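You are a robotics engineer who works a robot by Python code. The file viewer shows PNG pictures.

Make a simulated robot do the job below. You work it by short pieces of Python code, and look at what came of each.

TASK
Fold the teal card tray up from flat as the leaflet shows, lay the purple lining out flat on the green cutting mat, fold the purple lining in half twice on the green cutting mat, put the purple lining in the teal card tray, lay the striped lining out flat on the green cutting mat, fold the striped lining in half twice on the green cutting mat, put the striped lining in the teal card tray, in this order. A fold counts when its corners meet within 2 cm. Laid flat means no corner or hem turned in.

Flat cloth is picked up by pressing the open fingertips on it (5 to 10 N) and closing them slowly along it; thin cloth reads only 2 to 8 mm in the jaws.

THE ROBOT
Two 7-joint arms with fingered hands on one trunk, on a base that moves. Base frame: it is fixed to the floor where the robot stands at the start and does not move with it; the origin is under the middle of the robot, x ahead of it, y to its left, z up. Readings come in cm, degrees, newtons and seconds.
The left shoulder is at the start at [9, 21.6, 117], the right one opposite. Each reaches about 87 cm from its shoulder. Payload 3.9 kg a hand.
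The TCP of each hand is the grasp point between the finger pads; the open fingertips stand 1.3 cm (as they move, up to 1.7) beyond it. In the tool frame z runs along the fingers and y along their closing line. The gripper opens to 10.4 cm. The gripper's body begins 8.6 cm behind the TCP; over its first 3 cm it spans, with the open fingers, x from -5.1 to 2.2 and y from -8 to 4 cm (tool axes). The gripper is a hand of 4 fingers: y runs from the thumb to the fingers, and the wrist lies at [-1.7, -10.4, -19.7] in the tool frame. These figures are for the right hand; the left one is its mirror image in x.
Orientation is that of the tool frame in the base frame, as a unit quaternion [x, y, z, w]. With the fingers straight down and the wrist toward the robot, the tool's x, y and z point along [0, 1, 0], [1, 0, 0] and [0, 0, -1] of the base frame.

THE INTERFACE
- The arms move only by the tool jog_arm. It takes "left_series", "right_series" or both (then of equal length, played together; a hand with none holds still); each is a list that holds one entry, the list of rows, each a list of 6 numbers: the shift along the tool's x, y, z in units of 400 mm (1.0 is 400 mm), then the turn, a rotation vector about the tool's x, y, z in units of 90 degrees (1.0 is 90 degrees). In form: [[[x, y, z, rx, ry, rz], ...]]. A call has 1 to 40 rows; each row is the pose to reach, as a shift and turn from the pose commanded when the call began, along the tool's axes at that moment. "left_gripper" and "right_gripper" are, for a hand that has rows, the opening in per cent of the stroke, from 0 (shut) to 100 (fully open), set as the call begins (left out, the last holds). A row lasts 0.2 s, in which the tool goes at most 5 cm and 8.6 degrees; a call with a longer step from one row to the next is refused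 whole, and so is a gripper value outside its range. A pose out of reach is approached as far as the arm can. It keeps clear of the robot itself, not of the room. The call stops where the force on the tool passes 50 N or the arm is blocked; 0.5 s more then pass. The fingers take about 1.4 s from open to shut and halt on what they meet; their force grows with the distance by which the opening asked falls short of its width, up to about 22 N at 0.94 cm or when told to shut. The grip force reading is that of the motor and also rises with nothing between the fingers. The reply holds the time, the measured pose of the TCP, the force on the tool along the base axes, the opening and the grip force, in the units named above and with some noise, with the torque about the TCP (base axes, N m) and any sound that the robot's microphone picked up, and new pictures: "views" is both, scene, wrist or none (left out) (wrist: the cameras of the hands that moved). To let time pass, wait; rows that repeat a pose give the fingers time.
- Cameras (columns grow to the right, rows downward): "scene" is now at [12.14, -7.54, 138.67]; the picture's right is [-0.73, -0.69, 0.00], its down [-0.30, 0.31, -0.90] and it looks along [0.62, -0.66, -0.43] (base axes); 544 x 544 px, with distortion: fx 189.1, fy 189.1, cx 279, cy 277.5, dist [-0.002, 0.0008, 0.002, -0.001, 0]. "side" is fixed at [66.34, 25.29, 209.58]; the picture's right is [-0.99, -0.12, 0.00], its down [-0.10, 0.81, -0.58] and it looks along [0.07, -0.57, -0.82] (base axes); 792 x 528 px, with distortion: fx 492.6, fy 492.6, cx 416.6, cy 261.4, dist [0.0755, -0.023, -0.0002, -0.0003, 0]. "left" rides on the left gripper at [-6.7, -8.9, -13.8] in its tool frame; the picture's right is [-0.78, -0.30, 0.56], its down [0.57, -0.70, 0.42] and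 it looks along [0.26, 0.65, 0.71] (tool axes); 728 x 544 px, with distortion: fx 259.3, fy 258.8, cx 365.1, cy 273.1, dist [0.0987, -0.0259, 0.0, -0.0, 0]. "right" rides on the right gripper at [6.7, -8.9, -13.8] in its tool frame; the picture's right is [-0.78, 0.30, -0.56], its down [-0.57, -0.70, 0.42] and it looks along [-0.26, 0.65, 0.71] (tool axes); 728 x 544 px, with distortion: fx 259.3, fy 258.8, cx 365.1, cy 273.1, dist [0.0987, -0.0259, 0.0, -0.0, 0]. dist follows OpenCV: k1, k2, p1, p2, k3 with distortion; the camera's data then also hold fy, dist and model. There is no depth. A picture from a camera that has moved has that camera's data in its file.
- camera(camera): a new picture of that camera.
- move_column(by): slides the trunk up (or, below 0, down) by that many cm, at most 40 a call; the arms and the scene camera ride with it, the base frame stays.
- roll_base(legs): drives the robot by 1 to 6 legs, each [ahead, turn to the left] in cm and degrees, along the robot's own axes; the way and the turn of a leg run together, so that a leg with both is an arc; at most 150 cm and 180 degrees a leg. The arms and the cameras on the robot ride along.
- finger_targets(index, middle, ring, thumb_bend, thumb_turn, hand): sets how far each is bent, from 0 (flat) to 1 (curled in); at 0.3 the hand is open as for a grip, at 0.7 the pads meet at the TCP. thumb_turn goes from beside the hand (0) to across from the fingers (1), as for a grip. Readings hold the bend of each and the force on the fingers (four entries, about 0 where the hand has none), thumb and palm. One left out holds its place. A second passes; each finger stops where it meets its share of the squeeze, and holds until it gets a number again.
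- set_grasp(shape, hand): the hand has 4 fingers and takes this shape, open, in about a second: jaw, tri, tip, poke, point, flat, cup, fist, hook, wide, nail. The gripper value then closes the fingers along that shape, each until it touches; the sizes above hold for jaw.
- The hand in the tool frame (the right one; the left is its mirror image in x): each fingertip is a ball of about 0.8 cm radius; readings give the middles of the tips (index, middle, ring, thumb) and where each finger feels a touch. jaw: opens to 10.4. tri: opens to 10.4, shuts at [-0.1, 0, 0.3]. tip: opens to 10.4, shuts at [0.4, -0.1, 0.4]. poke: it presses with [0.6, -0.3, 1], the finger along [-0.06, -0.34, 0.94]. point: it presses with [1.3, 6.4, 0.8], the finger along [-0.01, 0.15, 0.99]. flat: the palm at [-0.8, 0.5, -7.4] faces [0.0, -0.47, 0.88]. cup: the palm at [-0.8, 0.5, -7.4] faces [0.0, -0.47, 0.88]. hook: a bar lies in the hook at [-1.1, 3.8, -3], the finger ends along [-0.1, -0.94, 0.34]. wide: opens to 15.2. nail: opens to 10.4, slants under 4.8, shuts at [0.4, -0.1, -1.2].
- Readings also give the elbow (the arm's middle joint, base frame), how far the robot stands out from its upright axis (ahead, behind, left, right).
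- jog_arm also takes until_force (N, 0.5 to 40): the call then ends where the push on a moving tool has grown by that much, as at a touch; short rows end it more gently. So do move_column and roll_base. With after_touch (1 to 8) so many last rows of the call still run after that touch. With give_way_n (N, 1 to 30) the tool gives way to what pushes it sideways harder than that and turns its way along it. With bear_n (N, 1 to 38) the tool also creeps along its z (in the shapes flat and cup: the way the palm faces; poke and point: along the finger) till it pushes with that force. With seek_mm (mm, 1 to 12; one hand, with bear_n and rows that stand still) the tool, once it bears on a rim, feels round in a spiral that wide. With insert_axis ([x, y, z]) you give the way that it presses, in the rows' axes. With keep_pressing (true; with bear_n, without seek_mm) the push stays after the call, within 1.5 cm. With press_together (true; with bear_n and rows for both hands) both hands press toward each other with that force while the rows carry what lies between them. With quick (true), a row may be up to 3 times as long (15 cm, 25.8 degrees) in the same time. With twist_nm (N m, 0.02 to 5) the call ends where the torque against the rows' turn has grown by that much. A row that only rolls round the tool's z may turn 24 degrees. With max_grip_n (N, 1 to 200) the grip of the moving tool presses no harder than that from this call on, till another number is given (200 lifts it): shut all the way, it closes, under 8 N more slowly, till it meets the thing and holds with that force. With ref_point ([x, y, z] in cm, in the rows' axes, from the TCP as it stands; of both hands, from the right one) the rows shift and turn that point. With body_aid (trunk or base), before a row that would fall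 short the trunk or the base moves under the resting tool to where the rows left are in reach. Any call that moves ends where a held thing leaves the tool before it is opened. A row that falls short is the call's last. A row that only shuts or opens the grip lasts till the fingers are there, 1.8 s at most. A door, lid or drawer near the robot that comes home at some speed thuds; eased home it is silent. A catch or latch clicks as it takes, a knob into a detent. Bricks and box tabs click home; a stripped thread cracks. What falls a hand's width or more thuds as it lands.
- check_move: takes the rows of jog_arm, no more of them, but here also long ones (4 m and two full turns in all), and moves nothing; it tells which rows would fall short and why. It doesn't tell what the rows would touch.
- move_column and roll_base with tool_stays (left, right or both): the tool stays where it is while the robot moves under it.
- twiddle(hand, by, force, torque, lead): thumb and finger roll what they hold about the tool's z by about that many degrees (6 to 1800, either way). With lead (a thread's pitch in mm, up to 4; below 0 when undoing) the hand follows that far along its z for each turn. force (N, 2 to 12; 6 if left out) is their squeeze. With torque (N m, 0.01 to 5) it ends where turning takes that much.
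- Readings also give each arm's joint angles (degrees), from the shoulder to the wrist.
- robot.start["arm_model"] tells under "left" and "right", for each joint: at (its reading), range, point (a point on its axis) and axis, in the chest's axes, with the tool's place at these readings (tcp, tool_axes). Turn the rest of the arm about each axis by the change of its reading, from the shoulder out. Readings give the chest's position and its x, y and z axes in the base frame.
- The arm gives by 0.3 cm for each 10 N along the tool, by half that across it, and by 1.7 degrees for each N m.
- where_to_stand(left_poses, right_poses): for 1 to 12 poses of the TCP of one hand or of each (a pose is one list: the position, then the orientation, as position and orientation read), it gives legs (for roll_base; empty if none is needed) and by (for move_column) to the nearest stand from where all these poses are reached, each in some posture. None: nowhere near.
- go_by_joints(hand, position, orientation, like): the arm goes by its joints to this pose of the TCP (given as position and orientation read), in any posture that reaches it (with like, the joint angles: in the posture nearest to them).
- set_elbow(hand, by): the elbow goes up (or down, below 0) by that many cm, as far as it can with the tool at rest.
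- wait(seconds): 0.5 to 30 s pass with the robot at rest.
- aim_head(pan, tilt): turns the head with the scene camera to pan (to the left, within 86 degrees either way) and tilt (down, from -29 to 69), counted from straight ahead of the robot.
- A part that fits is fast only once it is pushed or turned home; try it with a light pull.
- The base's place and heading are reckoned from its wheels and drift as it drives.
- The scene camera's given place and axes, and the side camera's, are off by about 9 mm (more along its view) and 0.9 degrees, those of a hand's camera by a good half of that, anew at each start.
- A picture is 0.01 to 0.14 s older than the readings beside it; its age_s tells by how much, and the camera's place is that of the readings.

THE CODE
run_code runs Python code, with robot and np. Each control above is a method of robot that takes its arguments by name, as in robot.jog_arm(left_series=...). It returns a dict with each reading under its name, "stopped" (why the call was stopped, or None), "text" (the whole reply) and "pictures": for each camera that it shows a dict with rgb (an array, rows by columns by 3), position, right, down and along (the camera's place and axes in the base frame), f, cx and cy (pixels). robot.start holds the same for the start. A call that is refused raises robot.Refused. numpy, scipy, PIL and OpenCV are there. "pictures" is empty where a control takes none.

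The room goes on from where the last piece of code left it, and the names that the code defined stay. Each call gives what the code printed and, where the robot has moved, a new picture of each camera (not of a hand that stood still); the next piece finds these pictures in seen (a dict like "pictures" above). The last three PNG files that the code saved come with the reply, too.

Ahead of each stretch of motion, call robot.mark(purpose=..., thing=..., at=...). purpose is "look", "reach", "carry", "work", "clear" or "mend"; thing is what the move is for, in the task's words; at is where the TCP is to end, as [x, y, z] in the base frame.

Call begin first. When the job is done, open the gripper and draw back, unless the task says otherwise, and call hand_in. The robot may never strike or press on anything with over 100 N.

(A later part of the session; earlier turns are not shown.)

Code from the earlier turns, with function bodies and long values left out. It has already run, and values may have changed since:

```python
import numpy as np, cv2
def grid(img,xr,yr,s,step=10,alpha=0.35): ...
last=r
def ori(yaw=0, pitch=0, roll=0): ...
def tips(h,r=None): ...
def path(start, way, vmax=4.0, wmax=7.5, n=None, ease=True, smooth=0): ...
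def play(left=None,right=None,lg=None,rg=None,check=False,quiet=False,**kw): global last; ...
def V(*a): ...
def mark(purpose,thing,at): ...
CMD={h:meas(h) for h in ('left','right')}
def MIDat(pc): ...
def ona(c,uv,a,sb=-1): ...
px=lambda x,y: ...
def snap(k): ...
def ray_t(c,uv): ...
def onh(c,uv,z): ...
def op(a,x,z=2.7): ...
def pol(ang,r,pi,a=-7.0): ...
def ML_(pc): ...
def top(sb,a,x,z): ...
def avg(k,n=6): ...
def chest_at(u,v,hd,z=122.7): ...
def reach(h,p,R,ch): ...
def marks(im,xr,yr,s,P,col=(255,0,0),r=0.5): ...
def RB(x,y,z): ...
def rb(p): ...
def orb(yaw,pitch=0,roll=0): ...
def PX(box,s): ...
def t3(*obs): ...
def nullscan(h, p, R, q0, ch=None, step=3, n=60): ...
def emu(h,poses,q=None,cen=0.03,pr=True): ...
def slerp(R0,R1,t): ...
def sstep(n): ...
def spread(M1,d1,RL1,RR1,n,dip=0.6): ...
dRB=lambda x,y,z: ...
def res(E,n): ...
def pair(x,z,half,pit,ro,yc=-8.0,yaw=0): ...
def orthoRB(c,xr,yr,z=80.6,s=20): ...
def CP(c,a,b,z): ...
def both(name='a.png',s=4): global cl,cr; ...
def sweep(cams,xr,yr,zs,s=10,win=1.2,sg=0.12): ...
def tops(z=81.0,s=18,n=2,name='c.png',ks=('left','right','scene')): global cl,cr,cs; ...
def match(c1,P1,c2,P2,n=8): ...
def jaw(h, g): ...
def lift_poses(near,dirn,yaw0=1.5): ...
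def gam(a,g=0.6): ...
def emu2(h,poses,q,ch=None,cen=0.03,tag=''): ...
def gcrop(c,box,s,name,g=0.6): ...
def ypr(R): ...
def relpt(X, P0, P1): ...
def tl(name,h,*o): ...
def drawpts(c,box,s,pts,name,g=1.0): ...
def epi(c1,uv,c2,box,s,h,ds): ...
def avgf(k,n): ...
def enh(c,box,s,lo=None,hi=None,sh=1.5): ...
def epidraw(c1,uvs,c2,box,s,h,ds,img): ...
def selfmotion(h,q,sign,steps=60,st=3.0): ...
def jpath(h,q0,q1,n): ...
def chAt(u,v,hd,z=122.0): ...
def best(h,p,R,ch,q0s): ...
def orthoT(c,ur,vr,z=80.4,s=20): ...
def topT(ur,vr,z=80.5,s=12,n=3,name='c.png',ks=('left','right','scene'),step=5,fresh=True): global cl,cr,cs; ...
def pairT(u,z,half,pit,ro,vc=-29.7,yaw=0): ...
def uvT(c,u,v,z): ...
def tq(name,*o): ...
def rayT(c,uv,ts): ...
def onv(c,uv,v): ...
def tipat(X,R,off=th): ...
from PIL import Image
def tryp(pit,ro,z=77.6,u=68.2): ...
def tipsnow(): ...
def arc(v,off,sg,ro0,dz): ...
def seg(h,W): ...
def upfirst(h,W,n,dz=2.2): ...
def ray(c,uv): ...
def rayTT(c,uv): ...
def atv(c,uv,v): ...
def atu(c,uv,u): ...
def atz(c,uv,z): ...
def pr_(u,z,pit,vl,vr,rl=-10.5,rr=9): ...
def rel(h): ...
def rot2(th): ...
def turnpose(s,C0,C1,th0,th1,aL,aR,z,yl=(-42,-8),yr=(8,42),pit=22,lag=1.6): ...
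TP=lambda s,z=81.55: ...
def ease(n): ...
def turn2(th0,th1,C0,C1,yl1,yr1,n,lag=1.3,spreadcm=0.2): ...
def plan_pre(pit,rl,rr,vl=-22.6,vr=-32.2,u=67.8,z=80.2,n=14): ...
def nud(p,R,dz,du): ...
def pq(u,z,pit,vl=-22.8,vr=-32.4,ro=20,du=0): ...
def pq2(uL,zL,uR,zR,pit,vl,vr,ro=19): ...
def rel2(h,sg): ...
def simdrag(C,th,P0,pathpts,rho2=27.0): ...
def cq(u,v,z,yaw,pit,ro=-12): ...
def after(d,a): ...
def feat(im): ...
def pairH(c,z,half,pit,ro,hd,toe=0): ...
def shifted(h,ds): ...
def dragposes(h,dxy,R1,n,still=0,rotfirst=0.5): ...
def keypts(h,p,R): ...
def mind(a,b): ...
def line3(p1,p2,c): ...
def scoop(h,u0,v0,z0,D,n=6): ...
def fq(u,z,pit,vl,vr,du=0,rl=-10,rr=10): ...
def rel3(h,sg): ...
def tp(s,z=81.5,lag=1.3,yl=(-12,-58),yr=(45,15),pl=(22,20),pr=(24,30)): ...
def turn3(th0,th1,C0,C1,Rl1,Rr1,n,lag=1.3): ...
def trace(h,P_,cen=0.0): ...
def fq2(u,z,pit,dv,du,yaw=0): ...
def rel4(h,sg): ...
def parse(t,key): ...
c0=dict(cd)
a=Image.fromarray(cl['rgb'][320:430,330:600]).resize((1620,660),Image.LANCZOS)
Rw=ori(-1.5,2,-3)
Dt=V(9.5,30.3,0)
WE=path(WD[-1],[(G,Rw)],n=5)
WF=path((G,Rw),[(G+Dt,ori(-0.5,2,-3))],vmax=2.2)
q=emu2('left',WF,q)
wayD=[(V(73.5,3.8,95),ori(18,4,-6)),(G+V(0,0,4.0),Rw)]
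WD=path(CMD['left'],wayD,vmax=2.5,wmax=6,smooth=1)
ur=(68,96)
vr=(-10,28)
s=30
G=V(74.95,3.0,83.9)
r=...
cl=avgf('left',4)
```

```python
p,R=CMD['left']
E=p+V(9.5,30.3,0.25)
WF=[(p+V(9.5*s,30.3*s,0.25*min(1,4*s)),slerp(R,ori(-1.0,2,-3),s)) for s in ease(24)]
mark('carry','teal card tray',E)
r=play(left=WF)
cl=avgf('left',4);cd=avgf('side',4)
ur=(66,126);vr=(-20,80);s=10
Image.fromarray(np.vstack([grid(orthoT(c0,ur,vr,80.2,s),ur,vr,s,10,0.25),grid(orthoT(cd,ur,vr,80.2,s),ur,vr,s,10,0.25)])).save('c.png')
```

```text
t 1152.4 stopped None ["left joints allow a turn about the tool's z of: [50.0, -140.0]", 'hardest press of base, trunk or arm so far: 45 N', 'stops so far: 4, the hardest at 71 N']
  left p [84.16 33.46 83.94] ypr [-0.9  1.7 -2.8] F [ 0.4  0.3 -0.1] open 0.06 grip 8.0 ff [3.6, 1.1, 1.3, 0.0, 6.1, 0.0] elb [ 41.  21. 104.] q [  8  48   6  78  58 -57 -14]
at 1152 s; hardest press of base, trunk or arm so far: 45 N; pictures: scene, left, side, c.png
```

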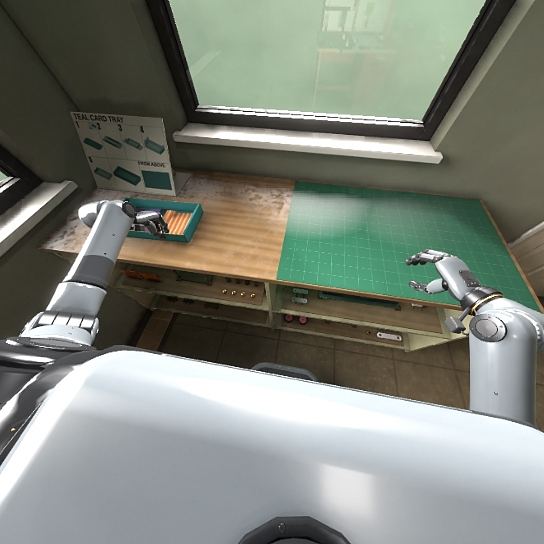

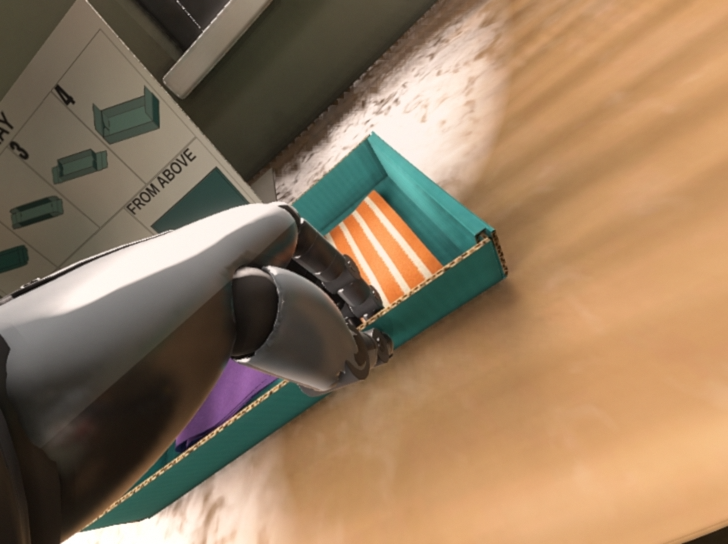

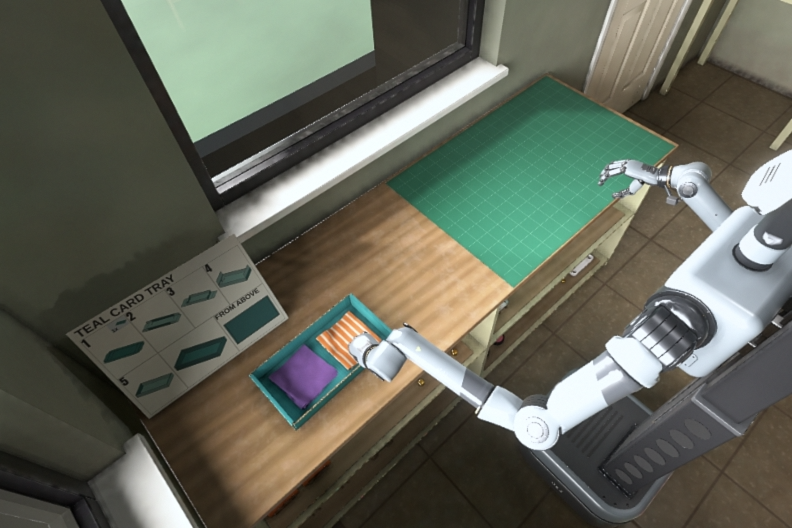

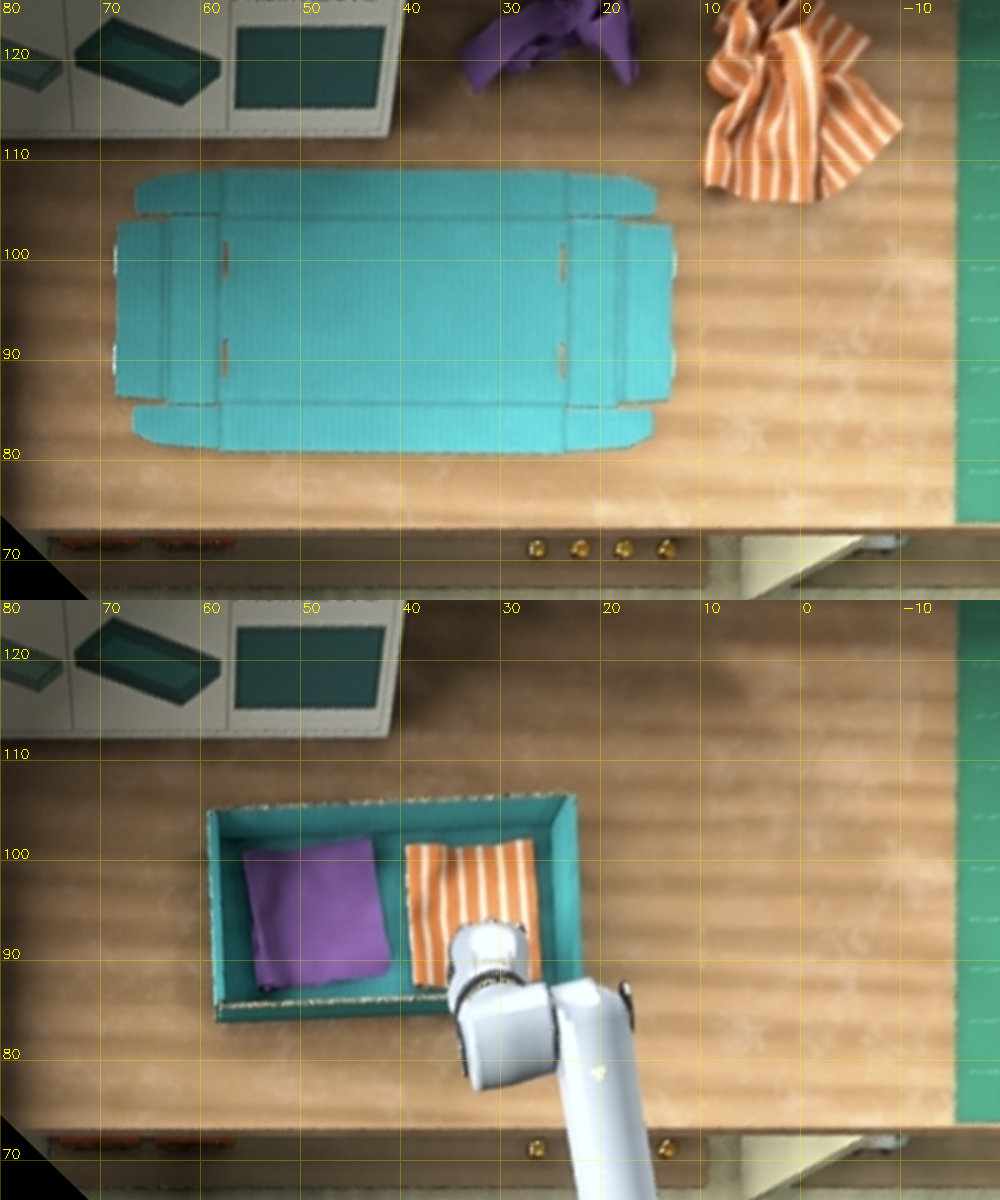

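```python
p,R=CMD['left']
endp=V(68,24,100)
mark('clear','teal card tray',endp)
r=play(left=shifted('left',[(0,0,-0.15),(0,0,-0.25),(0,0,-0.25),(0,0,-0.1),(0,0,0.6),(0,0,2),(0,0,4),(0,0,6)]),lg=25)
WG=path(CMD['left'],[(p+V(-3,-1.5,10.5),ori(5,4,-4)),(V(73,27,99),ori(18,8,-6)),(endp,ori(28,10,-8))],vmax=3,wmax=6,smooth=1)
c=play(left=WG,check=True)
if 'every row is in reach' in c['text']: r=play(left=WG,lg=100)
cl=avgf('left',8);cd=avgf('side',6);cs=avgf('scene',4)
Image.fromarray(cl['rgb']).resize((1456,1088),Image.LANCZOS).save('l.png')
Image.fromarray(cd['rgb'][270:450,230:410]).resize((900,900),Image.LANCZOS).save('r.png')
ur=(80,108);vr=(20,63);s=30
Image.fromarray(grid(orthoT(cl,ur,vr,80.8,s),ur,vr,s,5,0.15)).save('c.png')
```

```text
t 1154.5 stopped None ["left joints allow a turn about the tool's z of: [60.0, -150.0]", 'hardest press of base, trunk or arm so far: 45 N', 'stops so far: 4, the hardest at 71 N']
  left p [84.35 33.48 90.03] ypr [-0.7  1.6 -2.8] F [-0.8  0.3 -0.9] open 2.38 grip 0.0 ff [0.0, 0.1, 0.0, 0.1, 0.0, 0.1] elb [ 41.  23. 106.] q [  8  52   9  84  59 -63 -10]
every row is in reach
left fingertips at the last pose, as now bent (base frame): [[69.3, -26.7, 100.0], [69.8, -24.8, 99.8], [70.2, -22.8, 99.9], [65.5, -25.0, 99.3]]
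t 1157.0 stopped None ["left joints allow a turn about the tool's z of: [230.0, -60.0]", 'hardest press of base, trunk or arm so far: 45 N', 'stops so far: 4, the hardest at 71 N']
  left p [68.04 24.07 99.94] ypr [28.4 10.1 -7.5] F [-0.6  0.8 -0.3] open 9.92 grip 0.0 ff [0.0, 0.0, 0.0, 0.0, 0.0, 0.1] elb [ 23.  17. 101.] q [-28  34  26 141  29 -74  34]
at 1157 s; hardest press of base, trunk or arm so far: 45 N; pictures: scene, left, side, l.png, r.png, c.png
```

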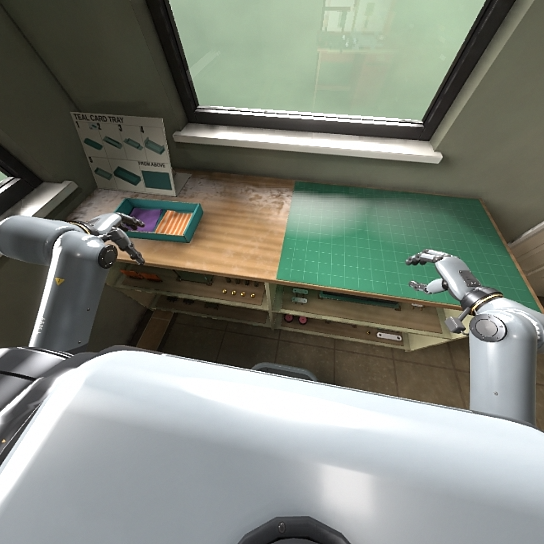

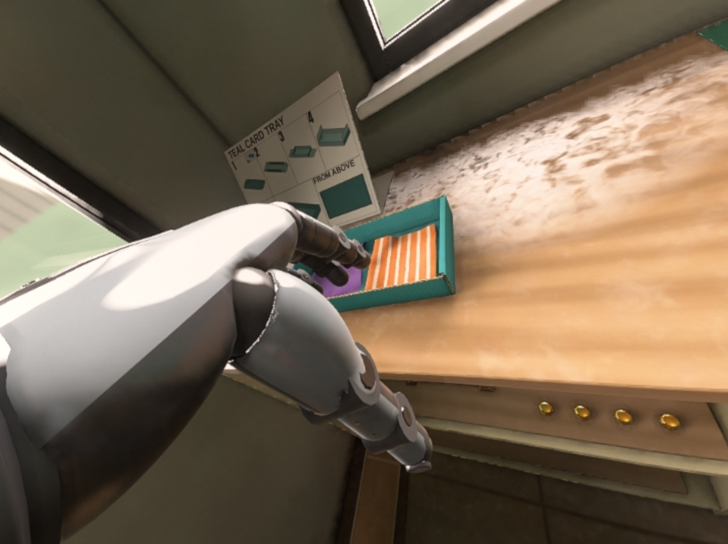

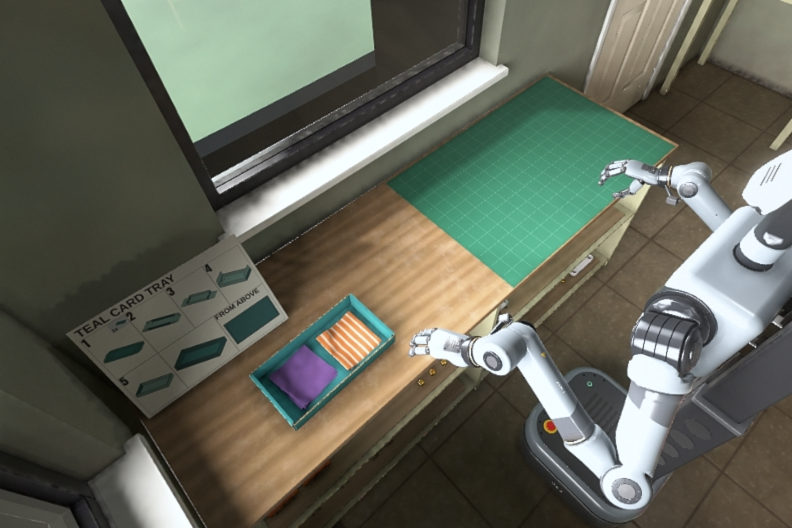

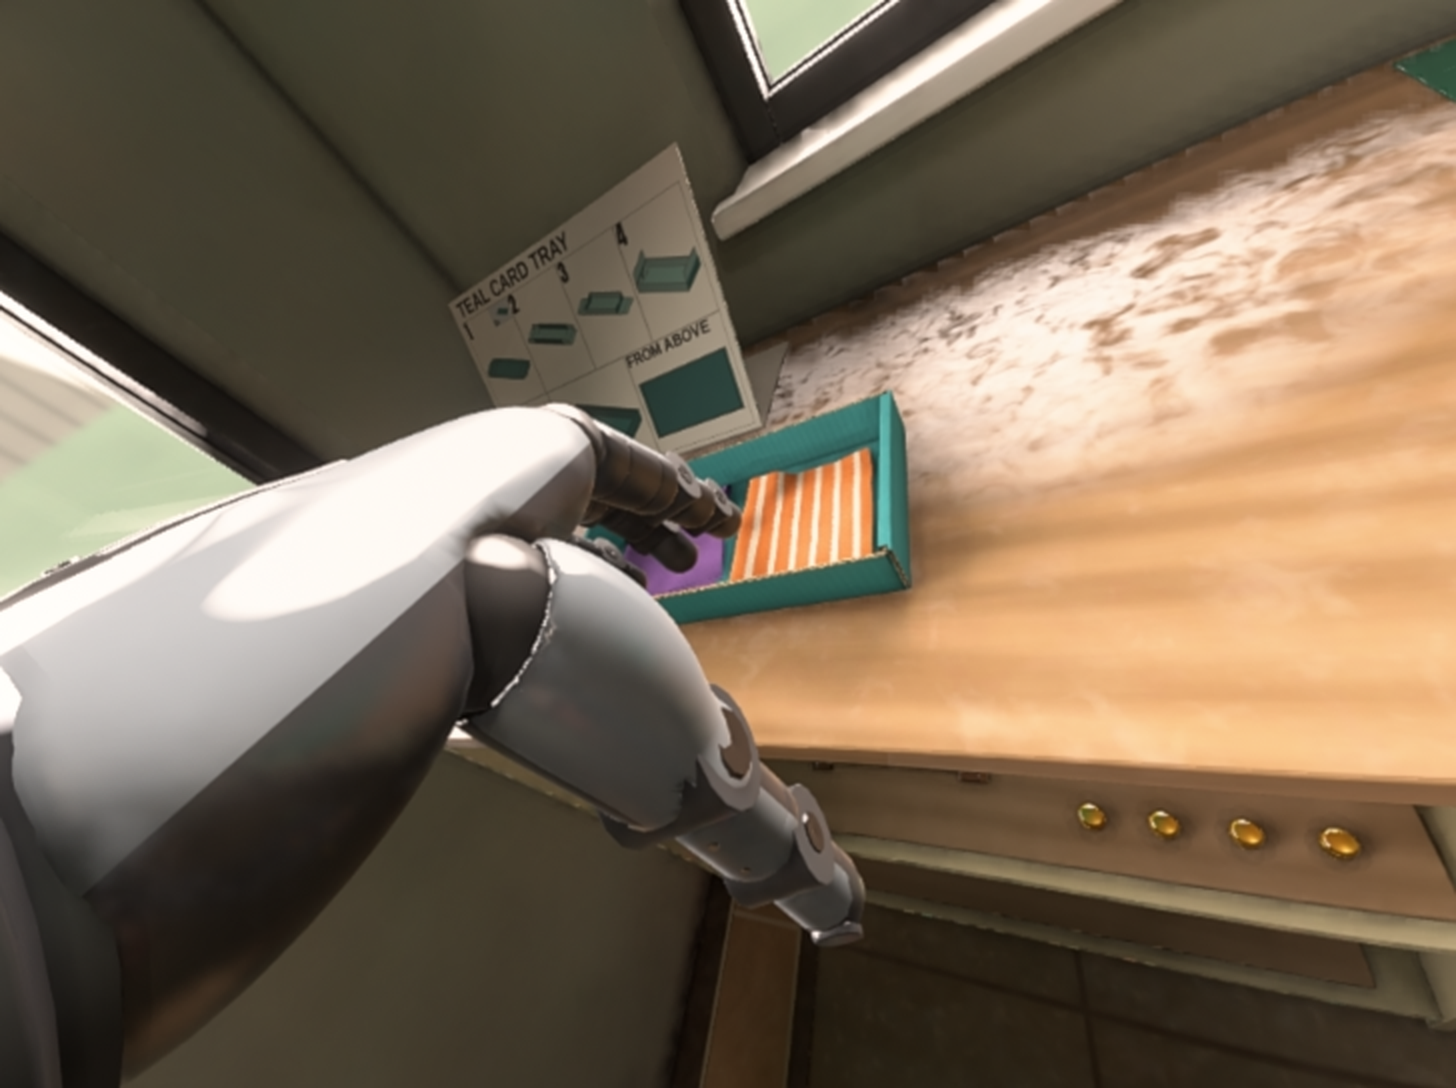

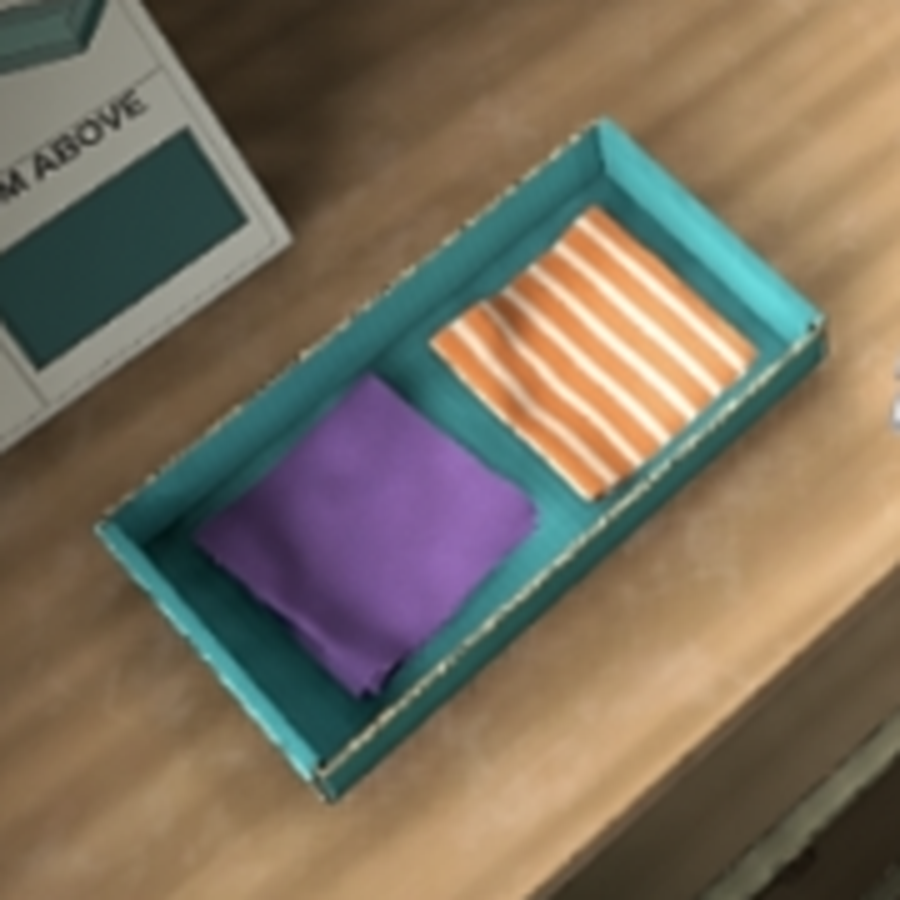

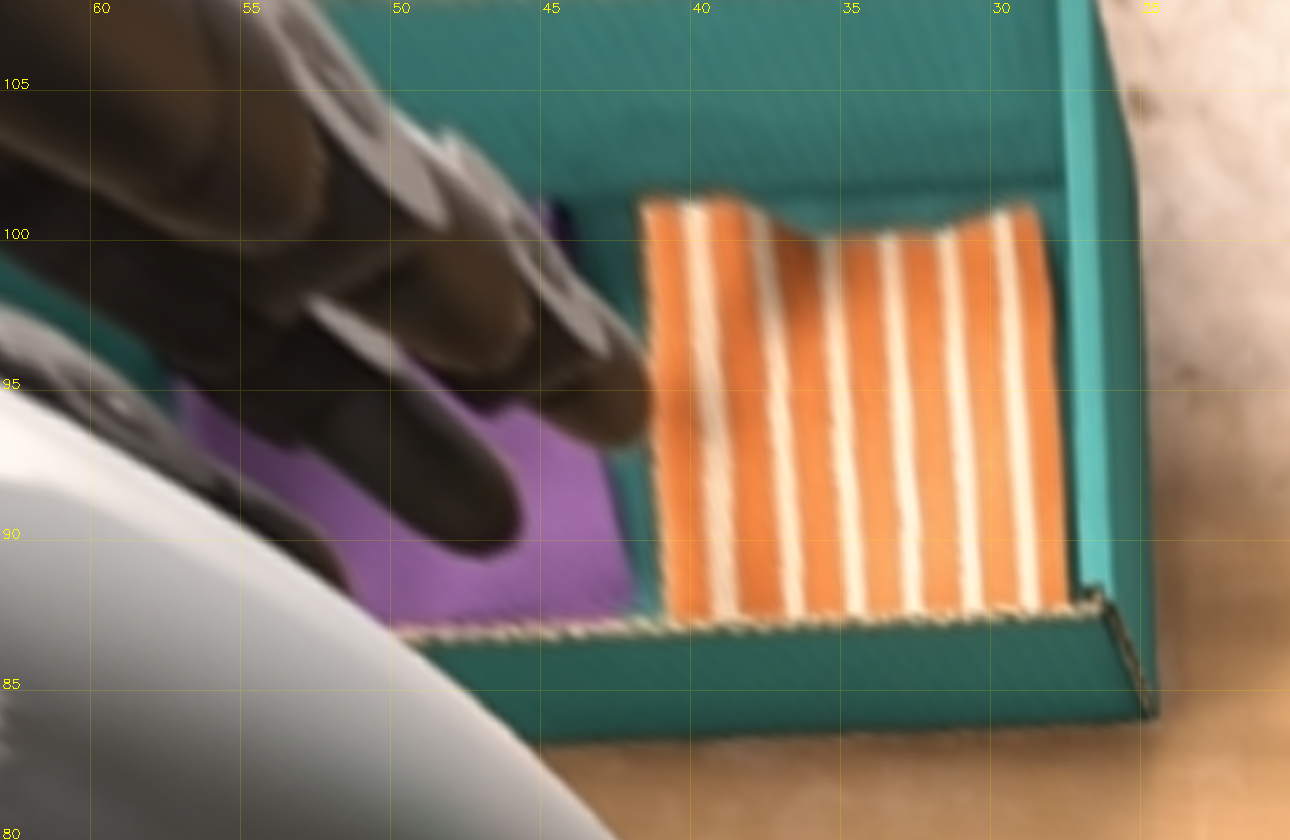

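Request:
hand_in()

```text
Handed in.
```

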